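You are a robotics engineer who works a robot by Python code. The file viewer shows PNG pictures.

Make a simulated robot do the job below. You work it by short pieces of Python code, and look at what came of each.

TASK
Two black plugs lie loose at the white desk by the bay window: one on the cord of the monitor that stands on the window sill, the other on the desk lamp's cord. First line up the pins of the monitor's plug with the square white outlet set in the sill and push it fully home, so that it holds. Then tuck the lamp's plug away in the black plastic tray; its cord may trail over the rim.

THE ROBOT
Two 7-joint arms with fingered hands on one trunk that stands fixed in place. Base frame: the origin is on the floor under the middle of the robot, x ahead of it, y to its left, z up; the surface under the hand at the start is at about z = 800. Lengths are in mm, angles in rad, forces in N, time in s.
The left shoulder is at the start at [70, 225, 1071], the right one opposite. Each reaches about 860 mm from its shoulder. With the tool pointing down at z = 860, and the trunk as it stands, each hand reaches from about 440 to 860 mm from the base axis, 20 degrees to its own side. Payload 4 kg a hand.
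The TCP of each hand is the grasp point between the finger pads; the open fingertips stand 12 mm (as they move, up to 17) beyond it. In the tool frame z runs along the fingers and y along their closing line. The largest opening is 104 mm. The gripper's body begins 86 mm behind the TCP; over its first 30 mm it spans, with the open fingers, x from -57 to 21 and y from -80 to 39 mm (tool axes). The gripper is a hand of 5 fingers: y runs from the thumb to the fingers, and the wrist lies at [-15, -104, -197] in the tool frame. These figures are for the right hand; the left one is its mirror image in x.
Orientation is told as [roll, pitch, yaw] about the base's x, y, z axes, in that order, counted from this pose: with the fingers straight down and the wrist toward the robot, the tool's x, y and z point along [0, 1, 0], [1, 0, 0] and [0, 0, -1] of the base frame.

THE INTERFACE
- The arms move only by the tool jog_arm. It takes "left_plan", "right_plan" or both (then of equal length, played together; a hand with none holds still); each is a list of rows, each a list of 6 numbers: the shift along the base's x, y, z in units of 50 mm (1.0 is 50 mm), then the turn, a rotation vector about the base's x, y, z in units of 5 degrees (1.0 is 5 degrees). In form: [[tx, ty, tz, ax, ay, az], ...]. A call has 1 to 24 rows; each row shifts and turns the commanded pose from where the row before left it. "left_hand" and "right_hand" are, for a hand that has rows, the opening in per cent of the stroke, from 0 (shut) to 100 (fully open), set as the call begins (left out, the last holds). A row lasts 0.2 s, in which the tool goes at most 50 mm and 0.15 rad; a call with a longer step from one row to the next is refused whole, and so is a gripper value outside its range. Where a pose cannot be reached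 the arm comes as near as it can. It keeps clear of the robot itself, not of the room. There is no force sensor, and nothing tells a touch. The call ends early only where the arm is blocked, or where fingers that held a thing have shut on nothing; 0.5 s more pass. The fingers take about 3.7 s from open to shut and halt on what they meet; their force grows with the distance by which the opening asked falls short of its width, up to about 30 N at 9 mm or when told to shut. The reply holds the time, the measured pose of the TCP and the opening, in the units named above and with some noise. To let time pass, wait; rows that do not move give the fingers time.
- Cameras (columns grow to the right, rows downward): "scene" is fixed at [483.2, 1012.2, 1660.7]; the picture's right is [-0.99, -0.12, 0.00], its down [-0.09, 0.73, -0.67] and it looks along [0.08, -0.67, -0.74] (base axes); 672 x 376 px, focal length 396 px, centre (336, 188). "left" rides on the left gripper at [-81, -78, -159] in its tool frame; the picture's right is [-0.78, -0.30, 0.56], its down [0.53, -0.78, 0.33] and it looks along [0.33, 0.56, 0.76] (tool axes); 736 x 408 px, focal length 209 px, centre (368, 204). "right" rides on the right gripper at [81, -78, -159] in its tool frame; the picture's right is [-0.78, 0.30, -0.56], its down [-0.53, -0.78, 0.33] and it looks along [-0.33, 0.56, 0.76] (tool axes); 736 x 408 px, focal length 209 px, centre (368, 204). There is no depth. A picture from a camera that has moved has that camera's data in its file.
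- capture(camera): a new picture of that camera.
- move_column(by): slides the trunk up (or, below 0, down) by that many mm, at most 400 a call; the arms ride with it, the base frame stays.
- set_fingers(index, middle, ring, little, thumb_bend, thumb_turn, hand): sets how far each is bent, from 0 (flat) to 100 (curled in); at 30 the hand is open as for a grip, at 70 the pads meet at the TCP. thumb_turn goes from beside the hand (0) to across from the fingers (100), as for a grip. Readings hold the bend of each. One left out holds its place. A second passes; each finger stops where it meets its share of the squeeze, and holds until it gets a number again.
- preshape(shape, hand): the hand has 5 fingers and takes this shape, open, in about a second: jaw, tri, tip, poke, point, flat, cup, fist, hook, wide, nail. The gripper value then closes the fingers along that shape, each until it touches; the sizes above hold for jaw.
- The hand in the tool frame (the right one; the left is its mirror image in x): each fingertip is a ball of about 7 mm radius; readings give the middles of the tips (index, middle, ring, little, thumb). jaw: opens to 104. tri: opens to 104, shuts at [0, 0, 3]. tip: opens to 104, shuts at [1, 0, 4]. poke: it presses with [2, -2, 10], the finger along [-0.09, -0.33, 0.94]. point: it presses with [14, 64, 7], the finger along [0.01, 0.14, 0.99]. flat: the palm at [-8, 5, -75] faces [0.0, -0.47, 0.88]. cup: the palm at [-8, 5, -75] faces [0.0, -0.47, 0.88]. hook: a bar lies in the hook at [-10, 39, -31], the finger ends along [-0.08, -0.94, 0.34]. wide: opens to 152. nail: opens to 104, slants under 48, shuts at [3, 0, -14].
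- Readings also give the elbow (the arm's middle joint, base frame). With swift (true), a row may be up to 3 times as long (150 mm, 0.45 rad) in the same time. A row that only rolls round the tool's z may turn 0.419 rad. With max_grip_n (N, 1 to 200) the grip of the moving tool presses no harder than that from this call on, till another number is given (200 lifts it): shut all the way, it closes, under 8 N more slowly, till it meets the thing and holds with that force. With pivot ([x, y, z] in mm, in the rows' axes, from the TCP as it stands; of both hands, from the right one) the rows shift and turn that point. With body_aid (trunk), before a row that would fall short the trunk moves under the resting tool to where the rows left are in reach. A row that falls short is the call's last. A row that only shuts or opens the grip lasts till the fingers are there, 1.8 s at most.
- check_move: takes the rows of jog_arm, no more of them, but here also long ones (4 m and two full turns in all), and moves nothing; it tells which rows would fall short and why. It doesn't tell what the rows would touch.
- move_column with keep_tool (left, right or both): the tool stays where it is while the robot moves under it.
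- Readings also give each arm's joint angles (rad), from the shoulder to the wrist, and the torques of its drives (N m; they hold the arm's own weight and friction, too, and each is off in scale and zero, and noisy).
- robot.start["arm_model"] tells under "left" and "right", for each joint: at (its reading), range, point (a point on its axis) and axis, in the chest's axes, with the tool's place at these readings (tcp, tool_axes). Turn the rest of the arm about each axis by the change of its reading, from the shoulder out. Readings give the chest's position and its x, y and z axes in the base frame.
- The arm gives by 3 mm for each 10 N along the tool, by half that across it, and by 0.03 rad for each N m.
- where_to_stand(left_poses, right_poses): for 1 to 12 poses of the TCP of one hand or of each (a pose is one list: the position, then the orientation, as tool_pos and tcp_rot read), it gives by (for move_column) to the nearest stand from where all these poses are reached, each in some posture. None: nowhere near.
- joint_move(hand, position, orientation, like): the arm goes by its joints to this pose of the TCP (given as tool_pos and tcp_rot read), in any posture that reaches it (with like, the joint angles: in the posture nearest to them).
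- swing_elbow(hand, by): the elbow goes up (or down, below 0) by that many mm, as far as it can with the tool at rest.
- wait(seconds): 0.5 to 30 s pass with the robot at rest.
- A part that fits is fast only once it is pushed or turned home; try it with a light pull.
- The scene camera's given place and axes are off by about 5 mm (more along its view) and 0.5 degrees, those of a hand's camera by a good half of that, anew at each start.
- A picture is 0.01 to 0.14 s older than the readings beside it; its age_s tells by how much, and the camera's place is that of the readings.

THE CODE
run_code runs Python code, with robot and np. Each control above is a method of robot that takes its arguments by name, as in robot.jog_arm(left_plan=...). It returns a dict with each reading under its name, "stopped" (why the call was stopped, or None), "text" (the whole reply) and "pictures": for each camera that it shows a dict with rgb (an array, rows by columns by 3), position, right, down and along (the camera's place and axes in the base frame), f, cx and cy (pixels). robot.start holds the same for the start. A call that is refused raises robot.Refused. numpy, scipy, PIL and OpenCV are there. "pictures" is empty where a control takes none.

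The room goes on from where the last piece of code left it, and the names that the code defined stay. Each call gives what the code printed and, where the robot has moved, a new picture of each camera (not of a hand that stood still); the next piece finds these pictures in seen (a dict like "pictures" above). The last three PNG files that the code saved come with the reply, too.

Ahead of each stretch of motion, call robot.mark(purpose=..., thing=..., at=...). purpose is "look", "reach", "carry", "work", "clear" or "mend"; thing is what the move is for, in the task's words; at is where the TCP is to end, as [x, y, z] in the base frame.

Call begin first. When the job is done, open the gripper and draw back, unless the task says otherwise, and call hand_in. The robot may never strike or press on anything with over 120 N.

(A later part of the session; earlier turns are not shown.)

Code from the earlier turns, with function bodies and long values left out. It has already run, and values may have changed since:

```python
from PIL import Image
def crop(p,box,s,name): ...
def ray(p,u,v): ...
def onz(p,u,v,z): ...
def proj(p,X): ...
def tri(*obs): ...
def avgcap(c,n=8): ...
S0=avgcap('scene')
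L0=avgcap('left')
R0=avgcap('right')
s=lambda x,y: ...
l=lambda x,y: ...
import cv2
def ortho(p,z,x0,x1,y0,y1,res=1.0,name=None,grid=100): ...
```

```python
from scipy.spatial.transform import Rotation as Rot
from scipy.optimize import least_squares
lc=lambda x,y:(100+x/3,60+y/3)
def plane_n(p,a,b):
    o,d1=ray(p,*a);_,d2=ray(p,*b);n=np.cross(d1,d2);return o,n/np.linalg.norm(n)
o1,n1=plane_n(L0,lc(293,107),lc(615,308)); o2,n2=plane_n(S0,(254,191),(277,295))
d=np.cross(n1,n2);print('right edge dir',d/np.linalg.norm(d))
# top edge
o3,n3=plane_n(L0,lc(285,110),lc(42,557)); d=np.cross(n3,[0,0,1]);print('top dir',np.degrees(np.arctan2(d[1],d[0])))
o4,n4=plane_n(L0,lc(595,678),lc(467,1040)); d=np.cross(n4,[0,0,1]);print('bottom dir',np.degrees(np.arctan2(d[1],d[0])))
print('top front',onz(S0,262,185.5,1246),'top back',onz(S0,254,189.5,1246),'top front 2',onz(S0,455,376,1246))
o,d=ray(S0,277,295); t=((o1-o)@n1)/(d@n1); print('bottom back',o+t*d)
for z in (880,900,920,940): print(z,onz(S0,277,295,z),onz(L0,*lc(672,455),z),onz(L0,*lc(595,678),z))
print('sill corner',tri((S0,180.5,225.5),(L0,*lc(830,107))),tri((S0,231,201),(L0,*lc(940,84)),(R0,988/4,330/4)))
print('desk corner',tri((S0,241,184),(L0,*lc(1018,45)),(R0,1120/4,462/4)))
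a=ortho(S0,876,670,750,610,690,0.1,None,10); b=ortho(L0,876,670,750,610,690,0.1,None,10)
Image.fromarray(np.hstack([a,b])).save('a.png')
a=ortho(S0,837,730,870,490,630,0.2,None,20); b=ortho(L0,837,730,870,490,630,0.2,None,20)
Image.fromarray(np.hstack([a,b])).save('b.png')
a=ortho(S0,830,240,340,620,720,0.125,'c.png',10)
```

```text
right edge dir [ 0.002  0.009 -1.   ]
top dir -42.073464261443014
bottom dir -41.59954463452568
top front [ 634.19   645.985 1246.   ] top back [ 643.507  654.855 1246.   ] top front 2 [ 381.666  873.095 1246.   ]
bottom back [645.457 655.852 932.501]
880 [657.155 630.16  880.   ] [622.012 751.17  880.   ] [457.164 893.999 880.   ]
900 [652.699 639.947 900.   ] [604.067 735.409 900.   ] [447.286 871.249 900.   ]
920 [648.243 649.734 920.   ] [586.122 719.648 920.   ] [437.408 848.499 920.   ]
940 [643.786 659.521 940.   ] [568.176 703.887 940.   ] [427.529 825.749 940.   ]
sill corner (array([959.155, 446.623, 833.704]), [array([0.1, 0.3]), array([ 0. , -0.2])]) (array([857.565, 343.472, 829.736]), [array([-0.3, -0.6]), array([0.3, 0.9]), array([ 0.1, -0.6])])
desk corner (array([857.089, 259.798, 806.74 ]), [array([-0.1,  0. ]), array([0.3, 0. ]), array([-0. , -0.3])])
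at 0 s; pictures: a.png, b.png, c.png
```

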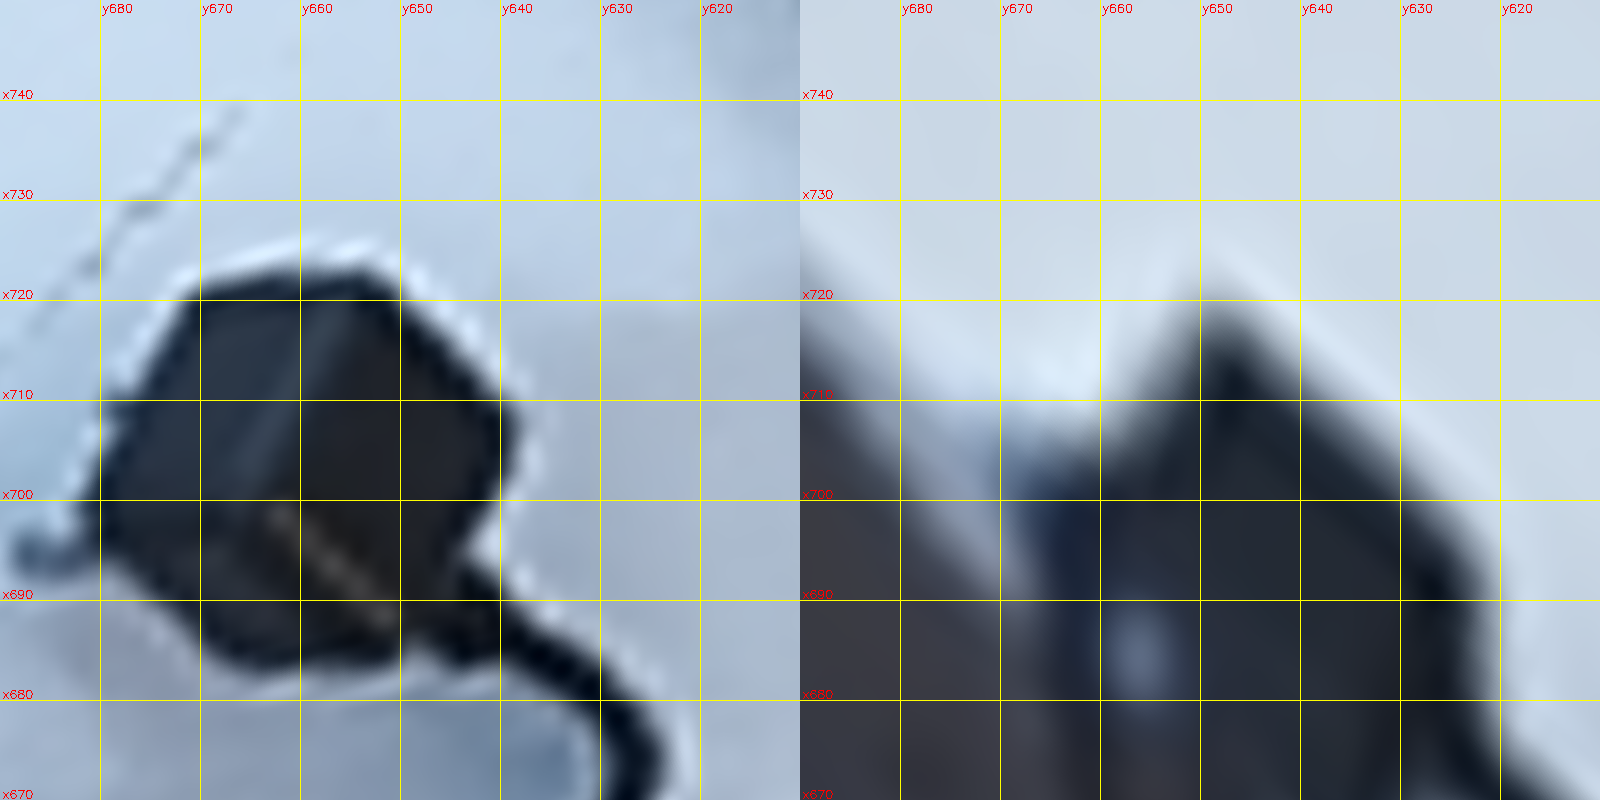

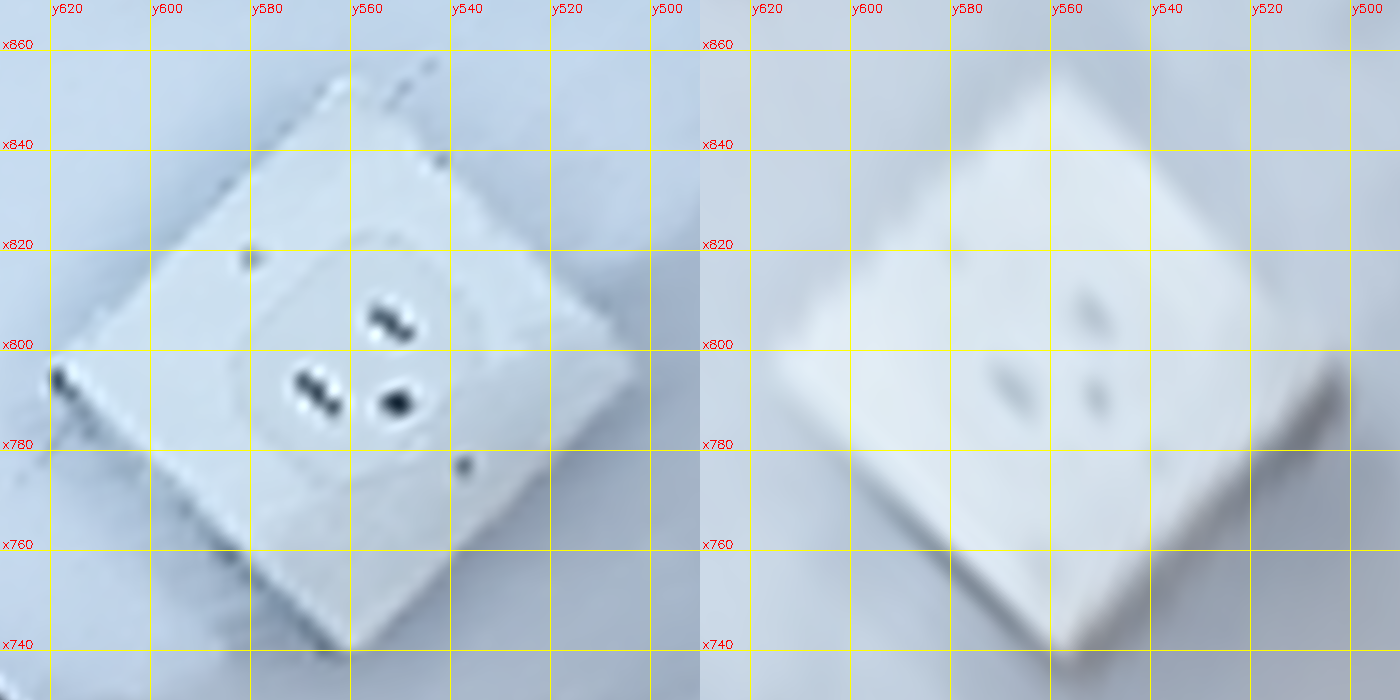

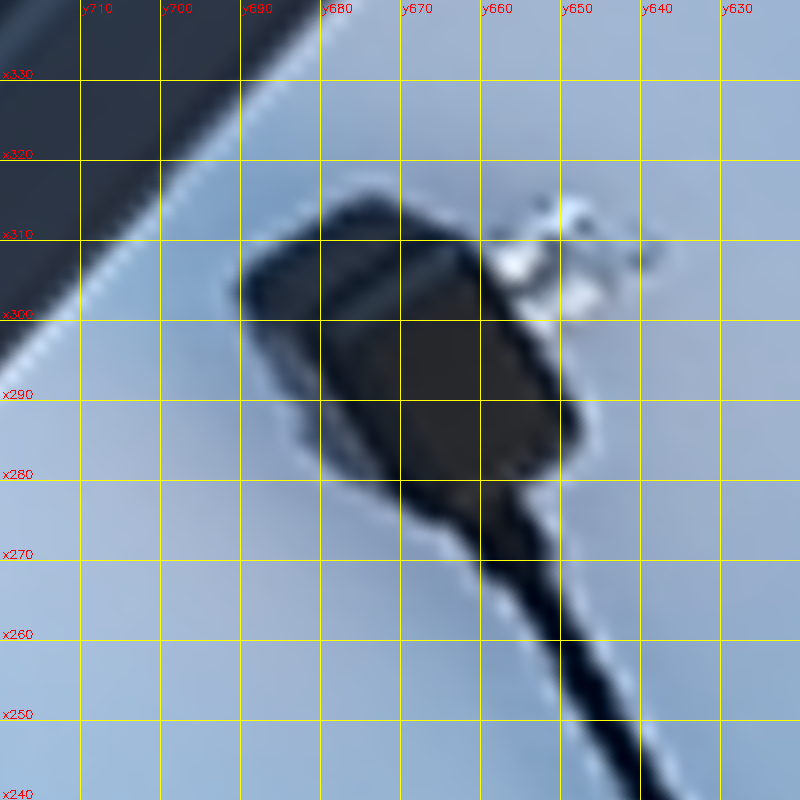

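```python
from scipy.spatial import ConvexHull
from scipy import ndimage as ndi
import itertools
def contour(p,box,thr,s=8):
    im=np.asarray(p['rgb'],np.float32)[box[1]:box[3],box[0]:box[2]].mean(2)
    im=cv2.resize(im,None,fx=s,fy=s,interpolation=cv2.INTER_CUBIC)
    cs,_=cv2.findContours((im<thr).astype(np.uint8),cv2.RETR_LIST,cv2.CHAIN_APPROX_NONE)
    c=np.vstack([k[:,0] for k in cs]).astype(float)
    return (c+0.5)/s+np.array(box[:2])
SG=np.array(list(itertools.product([-1,1],repeat=3)))
def fib(n):
    i=np.arange(n)+.5;ph=np.arccos(1-2*i/n);th=np.pi*(1+5**.5)*i
    return np.stack([np.cos(th)*np.sin(ph),np.sin(th)*np.sin(ph),np.cos(ph)],1)
FB=fib(300)
def boxpts(c,R,dim,r):
    q=(SG*(np.array(dim)/2-r))[:,None,:]+FB[None]*r
    return q.reshape(-1,3)@R.T+c
def hull(p,pts):
    uv=proj(p,pts);h=ConvexHull(uv);return uv[h.vertices],h.equations
def hd(eq,pts): return (pts@eq[:,:2].T+eq[:,2]).max(1)
def show(p,box,s,polys=(),pts=(),lines=(),gamma=1.0):
    im=np.asarray(p['rgb'],np.float32)[box[1]:box[3],box[0]:box[2]]
    im=255*(np.clip(im,0,255)/255)**gamma
    im=np.clip(cv2.resize(im,None,fx=s,fy=s,interpolation=cv2.INTER_CUBIC),0,255).astype(np.uint8)
    T=lambda q:np.round((np.asarray(q)-box[:2])*s).astype(np.int32)
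    for q in polys: cv2.polylines(im,[T(q)],True,(255,255,0),1)
    for q in lines: cv2.polylines(im,[T(q)],False,(255,0,0),1)
    for q in pts: cv2.circle(im,tuple(int(k) for k in T(q)),2,(0,255,0),-1)
    return im
def edges(p,c,R,dim):
    V=(SG*np.array(dim)/2)@R.T+c
    return [proj(p,V[[i,j]]) for i in range(8) for j in range(i) if np.abs(SG[i]-SG[j]).sum()==2]
cs=contour(S0,(238,292,268,322),115)
q=(cs-[230,280])*16
m=~((q[:,0]>440)&(q[:,1]<385))&~(q[:,1]>575)&~((q[:,0]>255)&(q[:,0]<310)&(q[:,1]>500))&~((q[:,0]>360)&(q[:,0]<415)&(q[:,1]>540))&(q[:,0]<560)
cs=cs[m][::3]
cl=contour(L0,(338,166,356,180),110); q=(cl-[300,100])*8
cl=cl[(q[:,1]<590)&(q[:,0]>325)&(q[:,0]<425)][::2]
def res(x):
    R=Rot.from_euler('xyz',x[3:6],degrees=True).as_matrix();P=boxpts(x[:3],R,x[6:9],3)
    return np.r_[hd(hull(S0,P)[1],cs),hd(hull(L0,P)[1],cl),(x[6:9]-[30,30,22])*0.1]
r=least_squares(res,[705,650,862,0,10,50,30,30,22],diff_step=None,x_scale=1,jac='3-point')
print(r.x,np.sqrt(np.mean(r.fun**2)))
x=r.x;R=Rot.from_euler('xyz',x[3:6],degrees=True).as_matrix();print(R)
pins=lambda c,R,h:[np.array([[a,b,-h/2],[a,b,-h/2-L]])@R.T+c for a,b,L in ((1.5,10,16),(1.5,-10,16),(-11,0,20))]
a=show(S0,(235,285,275,325),20,[hull(S0,boxpts(x[:3],R,x[6:9],3))[0]],cs,edges(S0,x[:3],R,x[6:9]-2)+[proj(S0,k) for k in pins(x[:3],R,x[8])],0.6)
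b=show(L0,(330,155,370,195),20,[hull(L0,boxpts(x[:3],R,x[6:9],3))[0]],cl,edges(L0,x[:3],R,x[6:9]-2)+[proj(L0,k) for k in pins(x[:3],R,x[8])],0.6)
Image.fromarray(np.hstack([a,b])).save('a.png')
print(pins(x[:3],R,x[8]))
Image.fromarray(np.hstack([show(S0,(235,285,275,325),20,gamma=.6),show(L0,(330,155,370,195),20,gamma=.6)])).save('b.png')
```

```text
[707.951 651.527 855.988   0.11   63.363  59.929  23.896  29.63   29.412] 0.18100436092607994
[[ 0.225 -0.865  0.45 ]
 [ 0.388  0.503  0.773]
 [-0.894  0.001  0.448]]
[array([[693.031, 645.772, 848.062],
       [685.838, 633.411, 840.889]]), array([[710.322, 635.721, 848.045],
       [703.129, 623.36 , 840.871]]), array([[698.868, 635.897, 859.227],
       [689.877, 620.445, 850.26 ]])]
at 0 s; pictures: a.png, b.png
```

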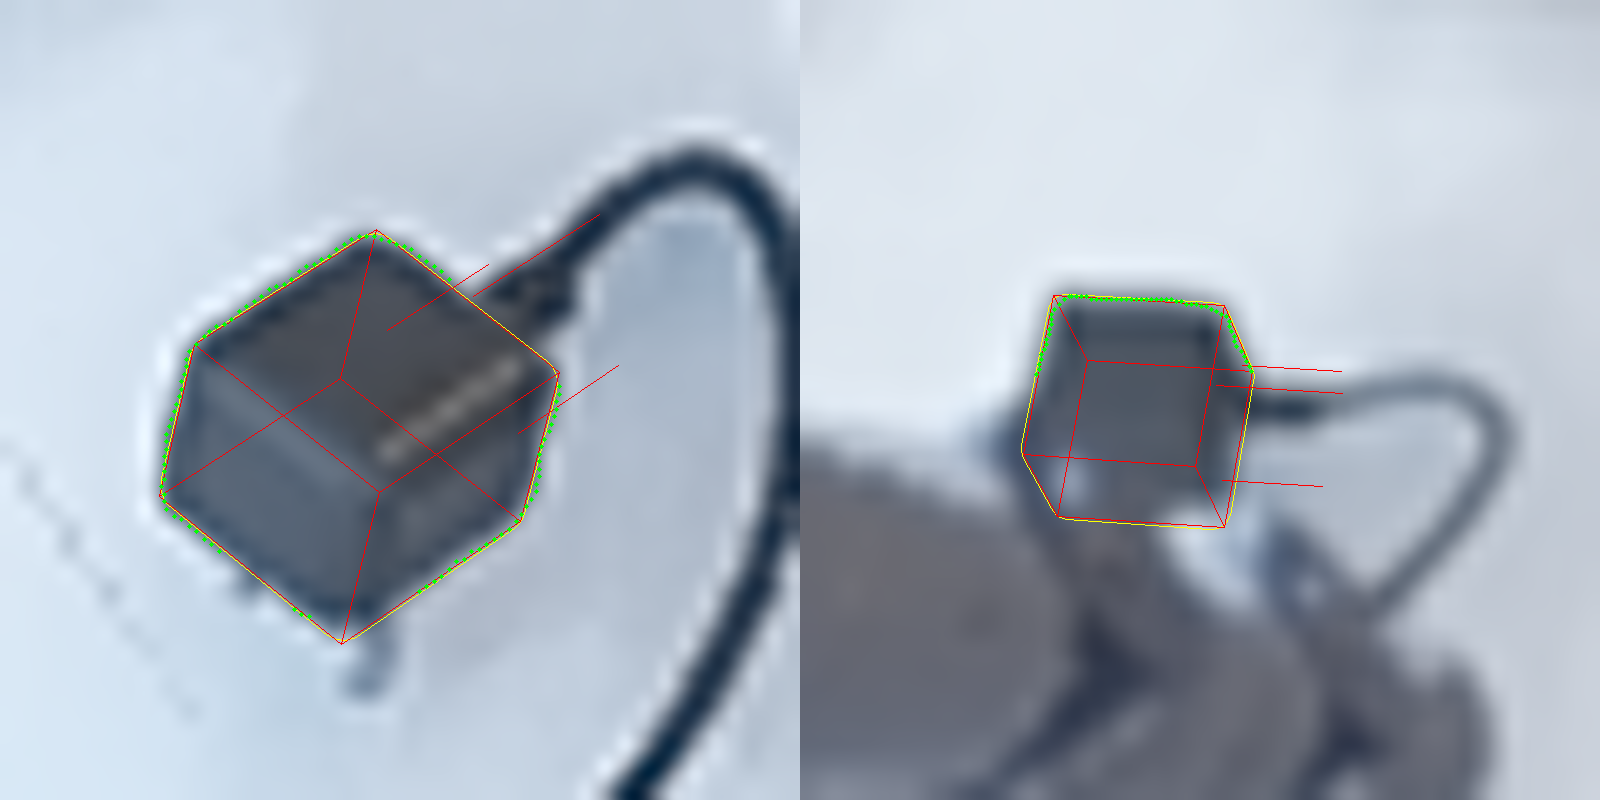

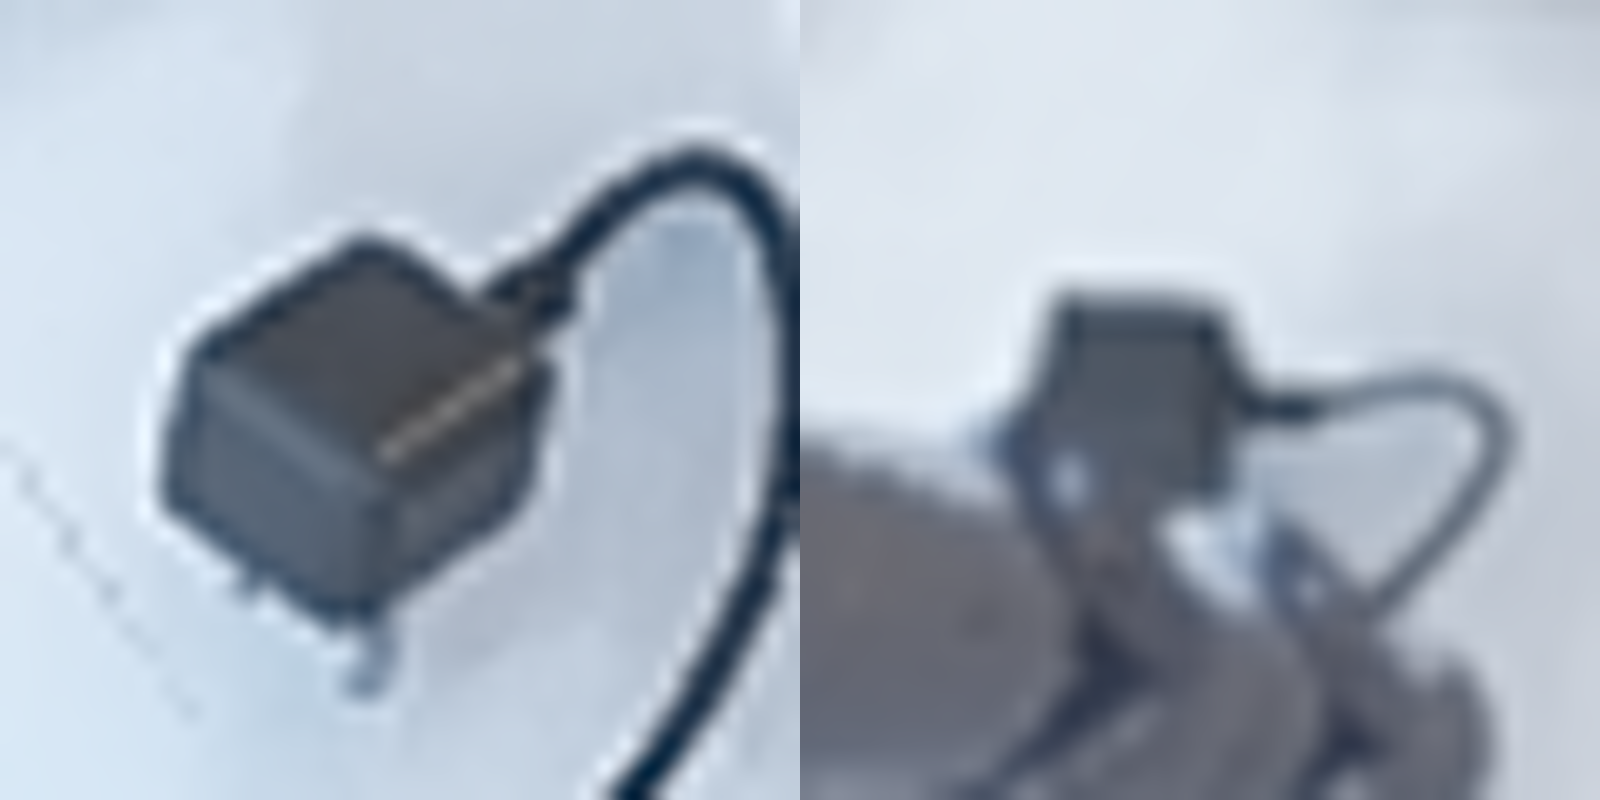

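```python
RT0=np.array([[0,1,0],[1,0,0],[0,0,-1.]]).T
def rpy2R(r): return Rot.from_euler('xyz',r).as_matrix()@RT0
def R2rpy(R): return Rot.from_matrix(R@RT0.T).as_euler('xyz')
def RB(yaw,a):
    y,a=np.radians([yaw,a]);U=np.array([np.cos(y),np.sin(y),0]);V=np.array([-np.sin(y),np.cos(y),0]);W=np.array([0,0,1.])
    return np.stack([np.sin(a)*W+np.cos(a)*U,-V,np.sin(a)*U-np.cos(a)*W],1)
pc=x[:3].copy(); Rp=np.stack([R[:,2],R[:,1],-R[:,0]],1); print(Rp,np.linalg.det(Rp))
for (u_,v_),V_ in (((247.3,314.8),-10),((253.2,319.6),10)):
    o,d=ray(S0,u_,v_); t=(V_-(o-pc)@Rp[:,1])/(d@Rp[:,1]); X=o+t*d; print('tip',X,(X-pc)@Rp)
p0=np.array(robot.start['left_tool_pos']);Rl=rpy2R(robot.start['left_tcp_rot'])
def row(p0,R0_,p1,R1): return list((p1-p0)/50)+list(np.degrees(Rot.from_matrix(R1@R0_.T).as_rotvec())/5)
oc=np.array([797.5,558.5,837])
for a in (40,43,46,49,52,56):
    R1=RB(45,a); poses=[list(oc+[0,0,h]-R1@[2.5,0,8])+list(R2rpy(R1)) for h in (35,8)]
    w=np.array(poses[0][:3])+R1@[15,-104,-197]
    r=robot.where_to_stand(left_poses=poses)
    print(a,np.linalg.norm(w[:2]-[70,225]),w[2],r['text'][:300])
R1=RB(60,63);p1=pc-R1@[2.5,0,8];R2=RB(45,52);p2=oc+[0,0,35]-R2@[2.5,0,8]
print(robot.check_move(left_plan=[row(p0,Rl,p1,R1),row(p1,R1,p2,R2)])['text'])
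```

```text
[[ 0.45  -0.865 -0.225]
 [ 0.773  0.503 -0.388]
 [ 0.448  0.001  0.894]] 1.0000000000000004
tip [723.553 658.518 826.803] [ -0.669 -10.    -32.305]
tip [706.694 669.306 830.8  ] [  1.879  10.    -29.13 ]
40 651.8626706379781 1037.0739559604722 by: None
43 643.7043829485851 1030.4524883327113 by: None
46 635.898678363739 1023.3967134483275 by: None
49 628.4661863915361 1015.9259706958386 by: None
52 621.4264396305986 1008.0607368618439 by: None
56 612.6826678542878 996.9975148684412 by: None
left hand would fall short: row 1, 2 (row 1: joint 1 at its end (1 is at the shoulder); short by 6.0 mm and 0.017 rad; another posture of the arm reaches the last pose; with body_aid the robot looks for a place from which the rows are in reach)
left fingertips at the last pose, as now bent (base frame): [[832.0, 510.0, 869.0], [841.0, 517.0, 882.0], [847.0, 521.0, 898.0], [840.0, 519.0, 921.0], [751.0, 595.0, 875.0]]
at 0 s; pictures: scene
```

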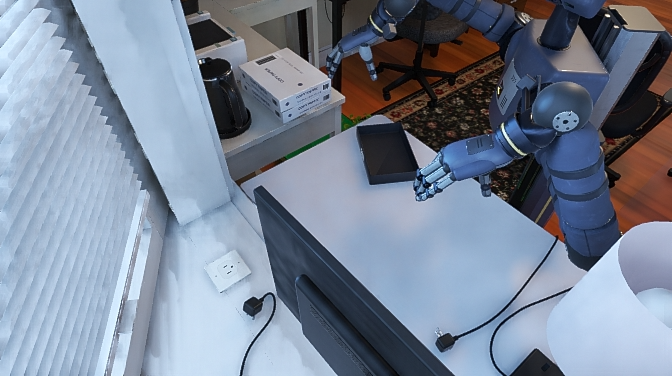

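```python
AM=robot.start['arm_model']['left']; QA=np.array(AM['at']); RG=np.array(AM['range']); PT=np.array(AM['point']); AX=np.array(AM['axis']); AX/=np.linalg.norm(AX,axis=1)[:,None]
def fk(q,cz=1071.0,full=False):
    Rr=np.eye(3);t=np.array([0,0,cz]);pts=[];axs=[]
    for i in range(7):
        pts.append(Rr@PT[i]+t);axs.append(Rr@AX[i])
        Ri=Rot.from_rotvec(AX[i]*(q[i]-QA[i])).as_matrix()
        t=t+Rr@(PT[i]-Ri@PT[i]);Rr=Rr@Ri
    p=Rr@np.array(AM['tcp'])+t;Ro=Rr@np.array(AM['tool_axes']).T
    return (p,Ro,np.array(pts),np.array(axs)) if full else (p,Ro)
def ik(p,Rt,q0,cz=1071.0,w=0.3):
    def f(q):
        a,b=fk(q,cz);return np.r_[a-p,300*Rot.from_matrix(b@Rt.T).as_rotvec(),w*(q-q0)]
    r=least_squares(f,np.clip(q0,RG[:,0]+.01,RG[:,1]-.01),bounds=(RG[:,0],RG[:,1]));return r.x,np.linalg.norm(r.fun[:6])
for q0 in ([1.3,.9,1.4,.8,0,.5,0],[1.3,.9,1.4,.8,0,-.5,0],[1,.6,0,.8,0,-.5,0],[1,.6,0,.8,0,.5,0],[1.3,.9,-1.4,.8,0,.5,0],[1.3,.9,-1.4,.8,1.5,-.5,0]):
    for p_,R_ in ((p1,R1),(p2,R2)):
        q,e=ik(p_,R_,np.array(q0,float));print(q,round(e,2),fk(q,full=True)[2][3])
for a in (46,52,60,70):
    R_=RB(45,a);print(a,robot.where_to_stand(left_poses=[list(oc+[0,0,35]-R_@[2.5,0,8])+list(R2rpy(R_))])['text'])
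print(robot.where_to_stand(left_poses=[list(p1)+list(R2rpy(R1))])['text'])
for a in (42,44,46,48,50,52,56):
    R_=RB(45,a);p_=oc+[0,0,35]-R_@[2.5,0,8]
    print(a,robot.check_move(left_plan=[row(p0,Rl,p_,R_)])['text'].split('\n')[0])
```

```text
[ 0.7    0.696  0.021  1.053  0.53  -0.653 -1.284] 0.0 [248.193 436.68  890.59 ]
[ 1.135  0.556 -0.12   0.585 -2.328  0.788  1.471] 0.0 [333.486 396.837 970.179]
[ 0.712  0.605  0.177  1.053  0.475 -0.7   -1.419] 0.0 [260.709 415.43  879.998]
[ 1.197  0.343  0.634  0.584  0.219 -0.904 -1.943] 0.0 [361.389 346.768 974.022]
[ 0.795  0.948 -0.521  1.053  0.634 -0.499 -0.859] 0.0 [225.167 486.956 942.94 ]
[ 1.133  0.531 -0.034  0.584  0.748 -0.806 -1.696] 0.0 [336.285 391.357 968.35 ]
[ 0.855  0.997 -0.679  1.053  0.64  -0.461 -0.747] 0.0 [223.076 495.192 958.486]
[ 1.33   0.763 -1.165  0.584 -1.533  0.53   1.629] 0.0 [ 315.697  439.545 1018.952]
[ 1.39   1.111 -1.665  1.053  0.483 -0.29  -0.038] 0.0 [ 230.957  511.73  1039.758]
[ 1.692  0.704 -2.399  0.584 -0.091  0.312  1.133] 0.0 [ 329.895  428.187 1088.041]
[ 1.224  1.108 -1.385  1.053  0.566 -0.329 -0.261] 0.0 [ 226.167  511.293 1018.621]
[ 1.345  0.767 -1.217  0.584  1.651 -0.517 -1.515] 0.0 [ 315.591  440.363 1021.915]
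46 by: None
52 by: None
60 by: -100.0
70 by: -100.0
by: -100.0
42 left hand would fall short: row 1 (row 1: joint 1, 5 at its end (1 is at the shoulder); short by 61.0 mm and 0.122 rad; no clear posture reaches the last pose from here; with body_aid the robot looks for a place from which the rows are in reach)
44 left hand would fall short: row 1 (row 1: joint 1, 5 at its end (1 is at the shoulder); short by 58.0 mm and 0.122 rad; another posture of the arm reaches the last pose; with body_aid the robot looks for a place from which the rows are in reach)
46 left hand would fall short: row 1 (row 1: joint 1, 5 at its end (1 is at the shoulder); short by 55.0 mm and 0.122 rad; another posture of the arm reaches the last pose; with body_aid the robot looks for a place from which the rows are in reach)
48 left hand would fall short: row 1 (row 1: joint 1, 5 at its end (1 is at the shoulder); short by 53.0 mm and 0.122 rad; another posture of the arm reaches the last pose; with body_aid the robot looks for a place from which the rows are in reach)
50 left hand would fall short: row 1 (row 1: joint 1 at its end (1 is at the shoulder); short by 53.0 mm and 0.122 rad; another posture of the arm reaches the last pose; with body_aid the robot looks for a place from which the rows are in reach)
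52 left hand would fall short: row 1 (row 1: joint 1, 5 at its end (1 is at the shoulder); short by 49.0 mm and 0.105 rad; another posture of the arm reaches the last pose; with body_aid the robot looks for a place from which the rows are in reach)
56 left hand would fall short: row 1 (row 1: joint 1 at its end (1 is at the shoulder); short by 55.0 mm and 0.122 rad; another posture of the arm reaches the last pose; with body_aid the robot looks for a place from which the rows are in reach)
at 0 s; pictures: scene
```

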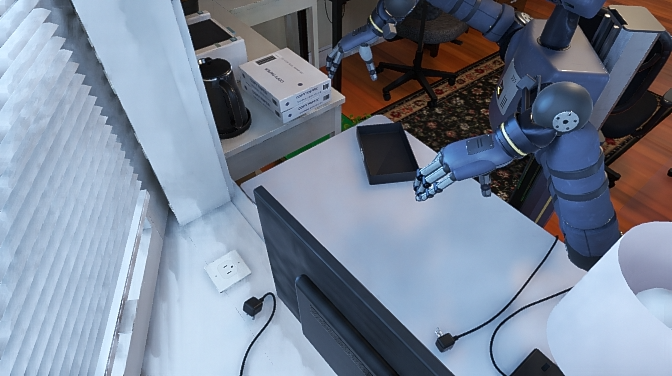

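```python
def cambox(p,dim=(32,26,24),back=13):
    Rc=np.stack([p['right'],p['down'],p['along']],1); return p['position']-back*p['along'],Rc,dim
def tips(r,h='left'):
    return np.array(r[h+'_fingertips'])@rpy2R(r[h+'_tcp_rot']).T+np.array(r[h+'_tool_pos'])
a=show(S0,(365,5,415,55),14,[],[proj(S0,R0['position'])],edges(S0,*cambox(R0)),0.6)
b=show(S0,(500,60,550,110),14,[],[proj(S0,L0['position'])],edges(S0,*cambox(L0)),0.6)
Image.fromarray(np.hstack([a,b])).save('a.png')
a=show(S0,(315,30,415,100),8,[],proj(S0,tips(robot.start,'right')),[],0.7)
b=show(S0,(405,145,505,215),8,[],proj(S0,tips(robot.start)),[],0.7)
Image.fromarray(np.hstack([a,b])).save('b.png')
Image.fromarray(show(L0,(280,150,440,350),5,[],proj(L0,tips(robot.start)),[],0.7)).save('c.png')
print('lamp base corner',onz(S0,536,348,825),onz(L0,*lc(870,968),825))
for z in (1050,1100,1200,1250,1300): print(z,onz(S0,547,330,z),onz(S0,618,250,z),onz(S0,660,305,z))
print('tray',[onz(S0,u,v,835) for u,v in ((357,126),(401,122),(419,171),(368,176))])
print(tri((S0,357,126),(L0,662,24),(R0,323,293)),tri((S0,368,176),(L0,553,127),(R0,164,276)),tri((S0,401,122),(R0,307,400)))
```

```text
lamp base corner [106.44  655.263 825.   ] [195.949 727.31  825.   ]
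1050 [ 184.666  720.344 1050.   ] [  21.115  550.419 1050.   ] [  -9.511  654.41  1050.   ]
1100 [ 209.108  744.239 1100.   ] [  58.948  588.226 1100.   ] [  30.829  683.703 1100.   ]
1200 [ 257.992  792.03  1200.   ] [ 134.612  663.841 1200.   ] [ 111.509  742.29  1200.   ]
1250 [ 282.434  815.925 1250.   ] [ 172.445  701.649 1250.   ] [ 151.848  771.584 1250.   ]
1300 [ 306.876  839.82  1300.   ] [ 210.277  739.456 1300.   ] [ 192.188  800.877 1300.   ]
tray [array([539.288, -14.752, 835.   ]), array([395.944, -53.389, 835.   ]), array([340.831, 170.597, 835.   ]), array([487.988, 209.135, 835.   ])]
(array([538.468,   2.276, 848.216]), [array([-0.1,  0.1]), array([-0.4, -0.2]), array([0. , 0.5])]) (array([483.188, 214.583, 842.704]), [array([ 1.7, -0.4]), array([-1.4,  0.9]), array([ 3.7, -2.9])]) (array([397.651, -39.601, 845.466]), [array([-0.2,  0.1]), array([-0.1,  0.6])])
at 0 s; pictures: a.png, b.png, c.png
```

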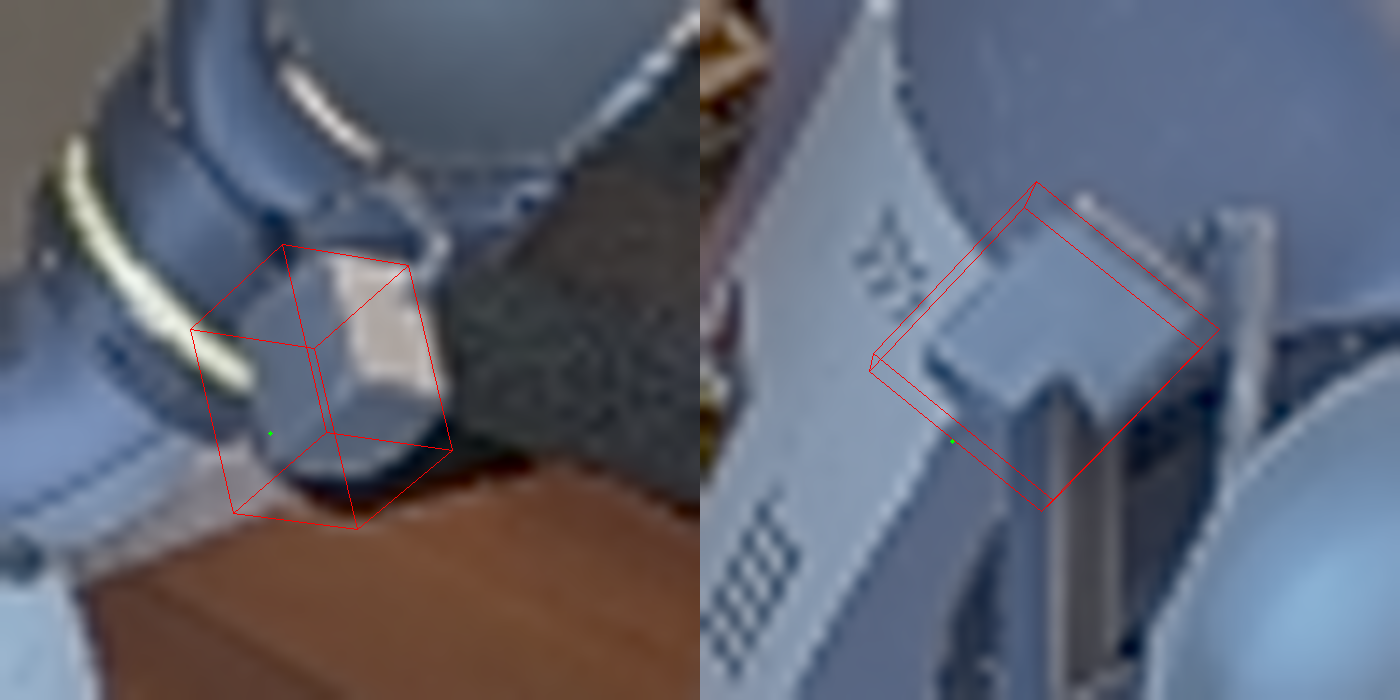

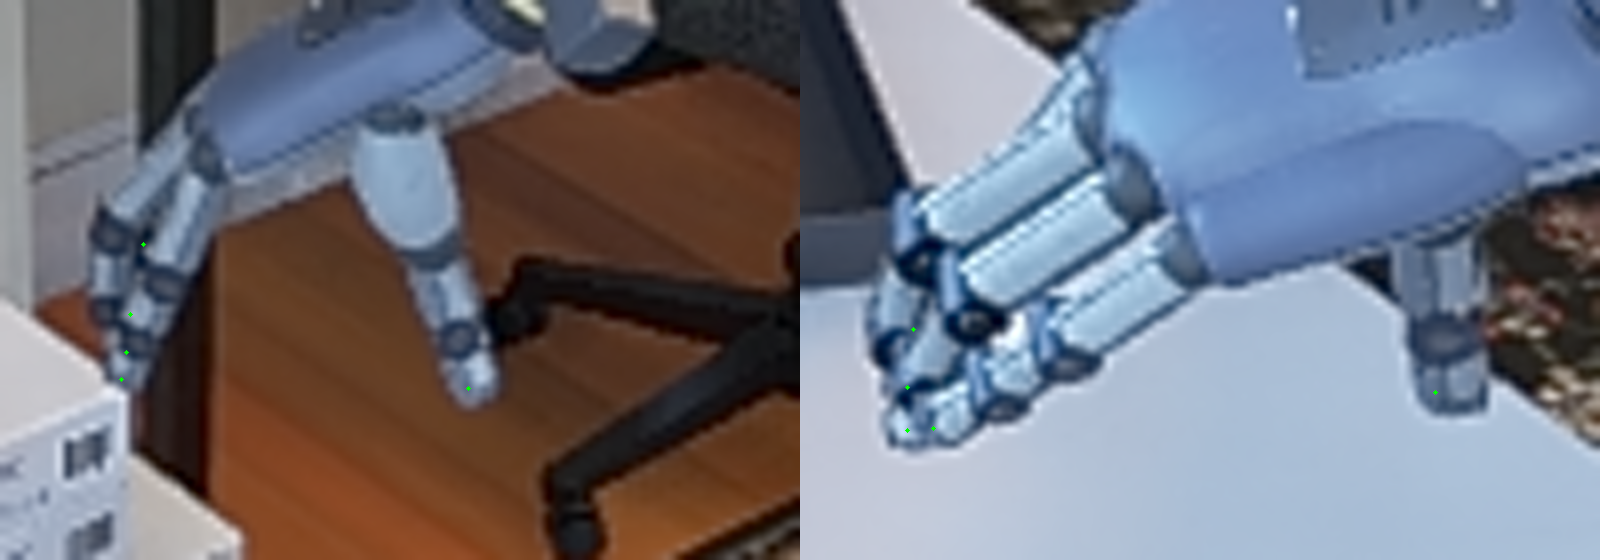

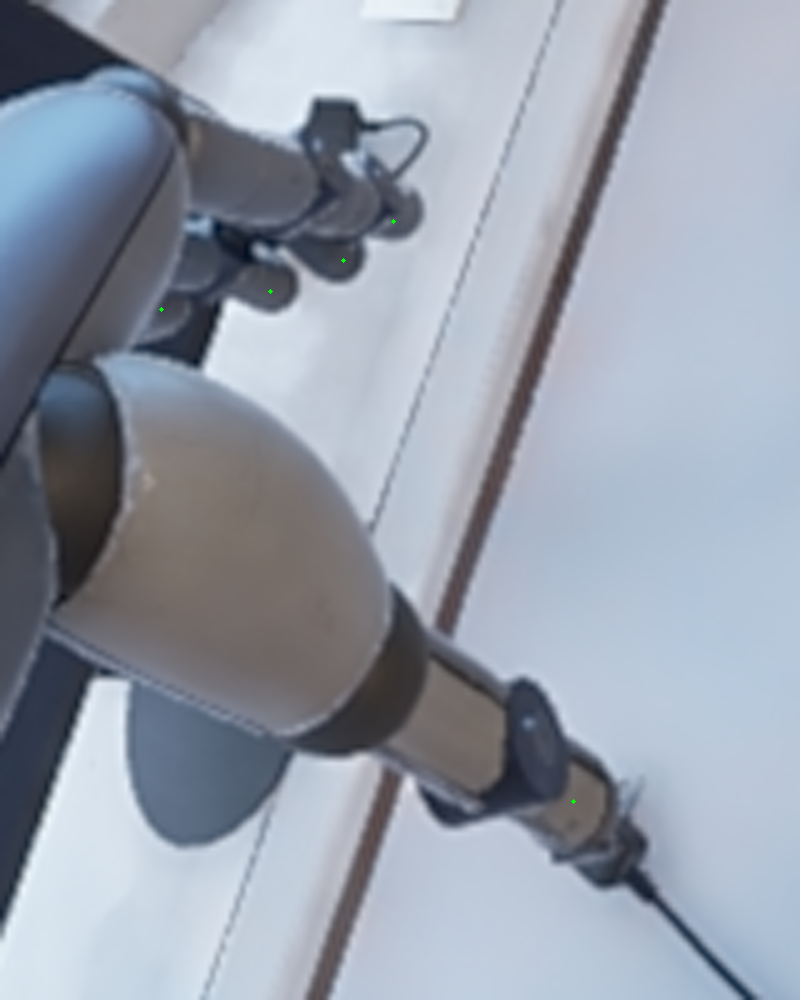

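```python
HP=np.array([[-6,59,3],[11,59,4],[28,60,0],[43,57,-19],[0,-60,2],[-86,-86,-170],[15,-104,-197],[50,30,-60]],float)
nm=np.array([.67,.743,0])
Ra=RB(56,58);pa=np.array([632,535,935.]);cz=1006
qa,e=ik(pa,Ra,np.array([.9,1.2,-.9,1.5,.6,-.6,-.4]),cz);print(qa,e)
qs=np.array(robot.start['left_joint angles'])
for t in np.linspace(0,1,11):
    q=qs+(qa-qs)*t;p,Ro,pts,_=fk(q,cz,True);H=HP@Ro.T+p
    print(round(t,1),p.round(),'elbow',pts[3].round(),'wrist',pts[5].round(),'mon gap',round(905-(H@nm).max()),'minz',round(H[:,2].min()))
```

```text
[ 1.073  1.297 -0.821  1.688  0.792 -0.911 -0.484] 0.00024563099173395553
0.0 [ 334.  511. 1064.] elbow [ 72. 555. 996.] wrist [ 230.  525. 1262.] mon gap 231 minz 1060
0.1 [ 365.  525. 1048.] elbow [ 76. 555. 988.] wrist [ 254.  532. 1242.] mon gap 201 minz 1044
0.2 [ 397.  538. 1030.] elbow [ 82. 554. 981.] wrist [ 279.  536. 1220.] mon gap 172 minz 1024
0.3 [ 428.  549. 1012.] elbow [ 89. 553. 974.] wrist [ 304.  537. 1198.] mon gap 146 minz 1004
0.4 [458. 557. 994.] elbow [ 98. 552. 968.] wrist [ 329.  535. 1175.] mon gap 122 minz 985
0.5 [489. 563. 978.] elbow [108. 550. 963.] wrist [ 354.  528. 1153.] mon gap 102 minz 968
0.6 [519. 564. 964.] elbow [120. 548. 960.] wrist [ 378.  519. 1131.] mon gap 86 minz 954
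0.7 [549. 562. 952.] elbow [131. 546. 959.] wrist [ 400.  507. 1110.] mon gap 74 minz 943
0.8 [578. 557. 944.] elbow [144. 544. 960.] wrist [ 421.  492. 1089.] mon gap 65 minz 936
0.9 [606. 547. 938.] elbow [156. 541. 964.] wrist [ 440.  477. 1070.] mon gap 61 minz 933
1.0 [632. 535. 935.] elbow [167. 539. 969.] wrist [ 456.  461. 1052.] mon gap 61 minz 928
at 0 s; pictures: none, as the robot has not moved
```

```python
LOG=[]
def st(r):
    global cur
    cur=r;LOG.append(r)
    print('stopped',r['stopped'],'t',r['clock'])
    for k in ('left_tool_pos','left_tcp_rot','left_finger_gap','left_bend','left_fingertips','left_joint angles','left_joint torques','left_elbow','chest position'): print(' ',k,r[k])
robot.mark(purpose='reach',thing="the monitor's plug",at=[float(k) for k in pa])
r=robot.move_column(by=-65);print(r['stopped'],r['left_tool_pos'],r['chest position'])
r=robot.preshape(shape='tri',hand='left');print(r['stopped'],r['left_fingertips'])
r=robot.joint_move(hand='left',position=[float(k) for k in pa],orientation=[float(k) for k in R2rpy(Ra)],like=[float(k) for k in qa]);st(r)
print(r['text'][:400])
```

```text
None [335.1, 510.2, 1065.2] [0.2, -0.8, 1006.9]
None [[-8.7, 57.5, 3.4], [8.9, 59.6, 3.5], [25.2, -6.2, -50.4], [37.3, -8.9, -55.9], [-0.5, -59.2, 2.5]]
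stopped None t 6.2
  left_tool_pos [631.1, 536.2, 934.7]
  left_tcp_rot [1.016, 0.004, -0.594]
  left_finger_gap 101.9
  left_bend [31.0, 30.0, 95.0, 96.0, 30.0, 97.0]
  left_fingertips [[-8.7, 57.5, 3.4], [8.9, 59.6, 3.5], [25.0, -6.8, -54.8], [36.1, -8.2, -62.2], [0.7, -60.1, 2.4]]
  left_joint angles [1.052, 1.292, -0.796, 1.693, 0.782, -0.918, -0.487]
  left_joint torques [10.58, 6.62, 8.04, 1.27, -0.49, 0.94, 0.0]
  left_elbow [166.7, 539.7, 966.6]
  chest position [-0.5, -0.4, 1006.7]
clock: 6.2
left_tool_pos: [631.1, 536.2, 934.7]
left_tcp_rot: [1.016, 0.004, -0.594]
left_finger_gap: 101.9
left_shape: tri
left_bend: [31.0, 30.0, 95.0, 96.0, 30.0, 97.0]
left_fingertips: [[-8.7, 57.5, 3.4], [8.9, 59.6, 3.5], [25.0, -6.8, -54.8], [36.1, -8.2, -62.2], [0.7, -60.1, 2.4]]
left_joint angles: [1.052, 1.292, -0.796, 1.693, 0.782, -0.918, -0.487]
left_joint torques: [10.58, 6.62, 8.04,
at 6 s; pictures: scene, right, left
```

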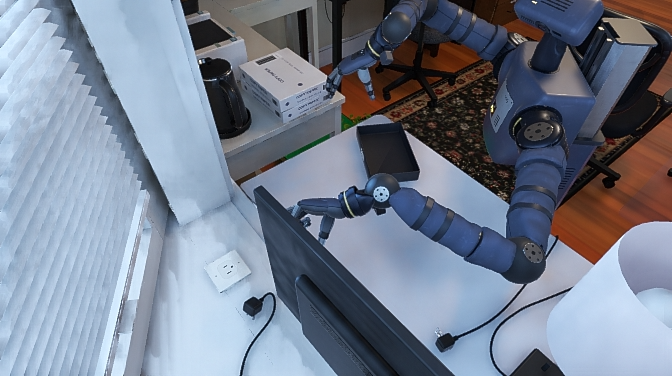

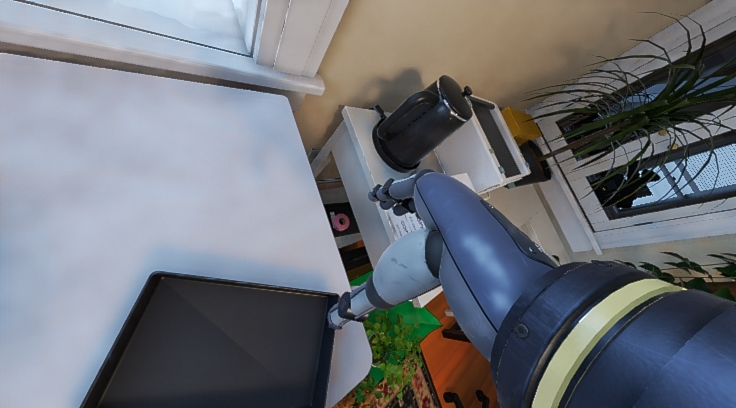

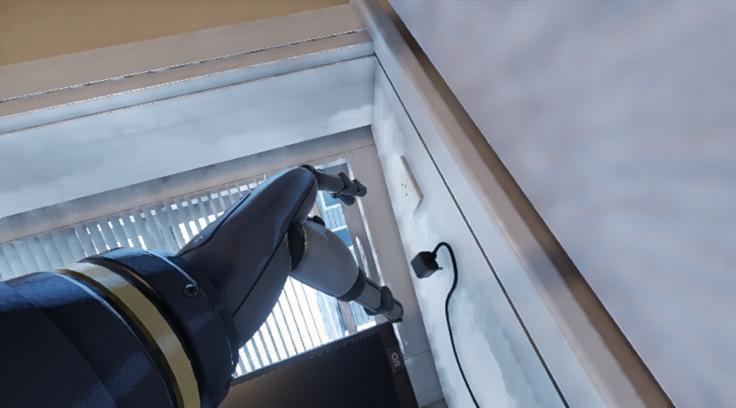

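```python
r=robot.capture(camera='left');print(r.keys())
L1=avgcap('left',16);S1=avgcap('scene');R1c=avgcap('right')
print(L1['position'])
pins=lambda c,R,h=24,L=17.5:[np.array([[-3.2,b,-h/2],[-3.2,b,-h/2-L],[3.2,b,-h/2-L],[3.2,b,-h/2]])@R.T+c for b in (10,-10)]
DIM=np.array([30,30,24.])
a=show(L1,(400,230,470,300),11,[],[],edges(L1,pc,Rp,DIM-2)+[proj(L1,k) for k in pins(pc,Rp)],0.6)
b=show(L1,(400,230,470,300),11,gamma=.6)
Image.fromarray(np.hstack([a,b])).save('a.png')
OP=np.array([[789.5,550.5,837.5],[805.3,551.7,837.5],[791.3,566.8,837.5],[857,559,835],[797,502.4,835.5],[740,558.7,835.5],[797.3,617.2,835.5]])
Image.fromarray(show(L1,(380,145,450,225),11,[],proj(L1,OP),[],0.8)).save('b.png')
a=ortho(L1,830,400,900,300,800,1,None,50);b=ortho(L0,830,400,900,300,800,1,None,50);c=ortho(R0,830,400,900,300,800,1,None,50)
Image.fromarray(np.hstack([a,b,c])).save('c.png')
print('mon corner',[onz(L1,392,321,z) for z in (915,925,930)])
```

```text
dict_keys(['stopped', 'text', 'taken', 'pictures'])
[467.8 431.1 949.3]
mon corner [array([818.009, 875.734, 915.   ]), array([715.907, 746.103, 925.   ]), array([664.856, 681.288, 930.   ])]
at 6 s; pictures: a.png, b.png, c.png
```

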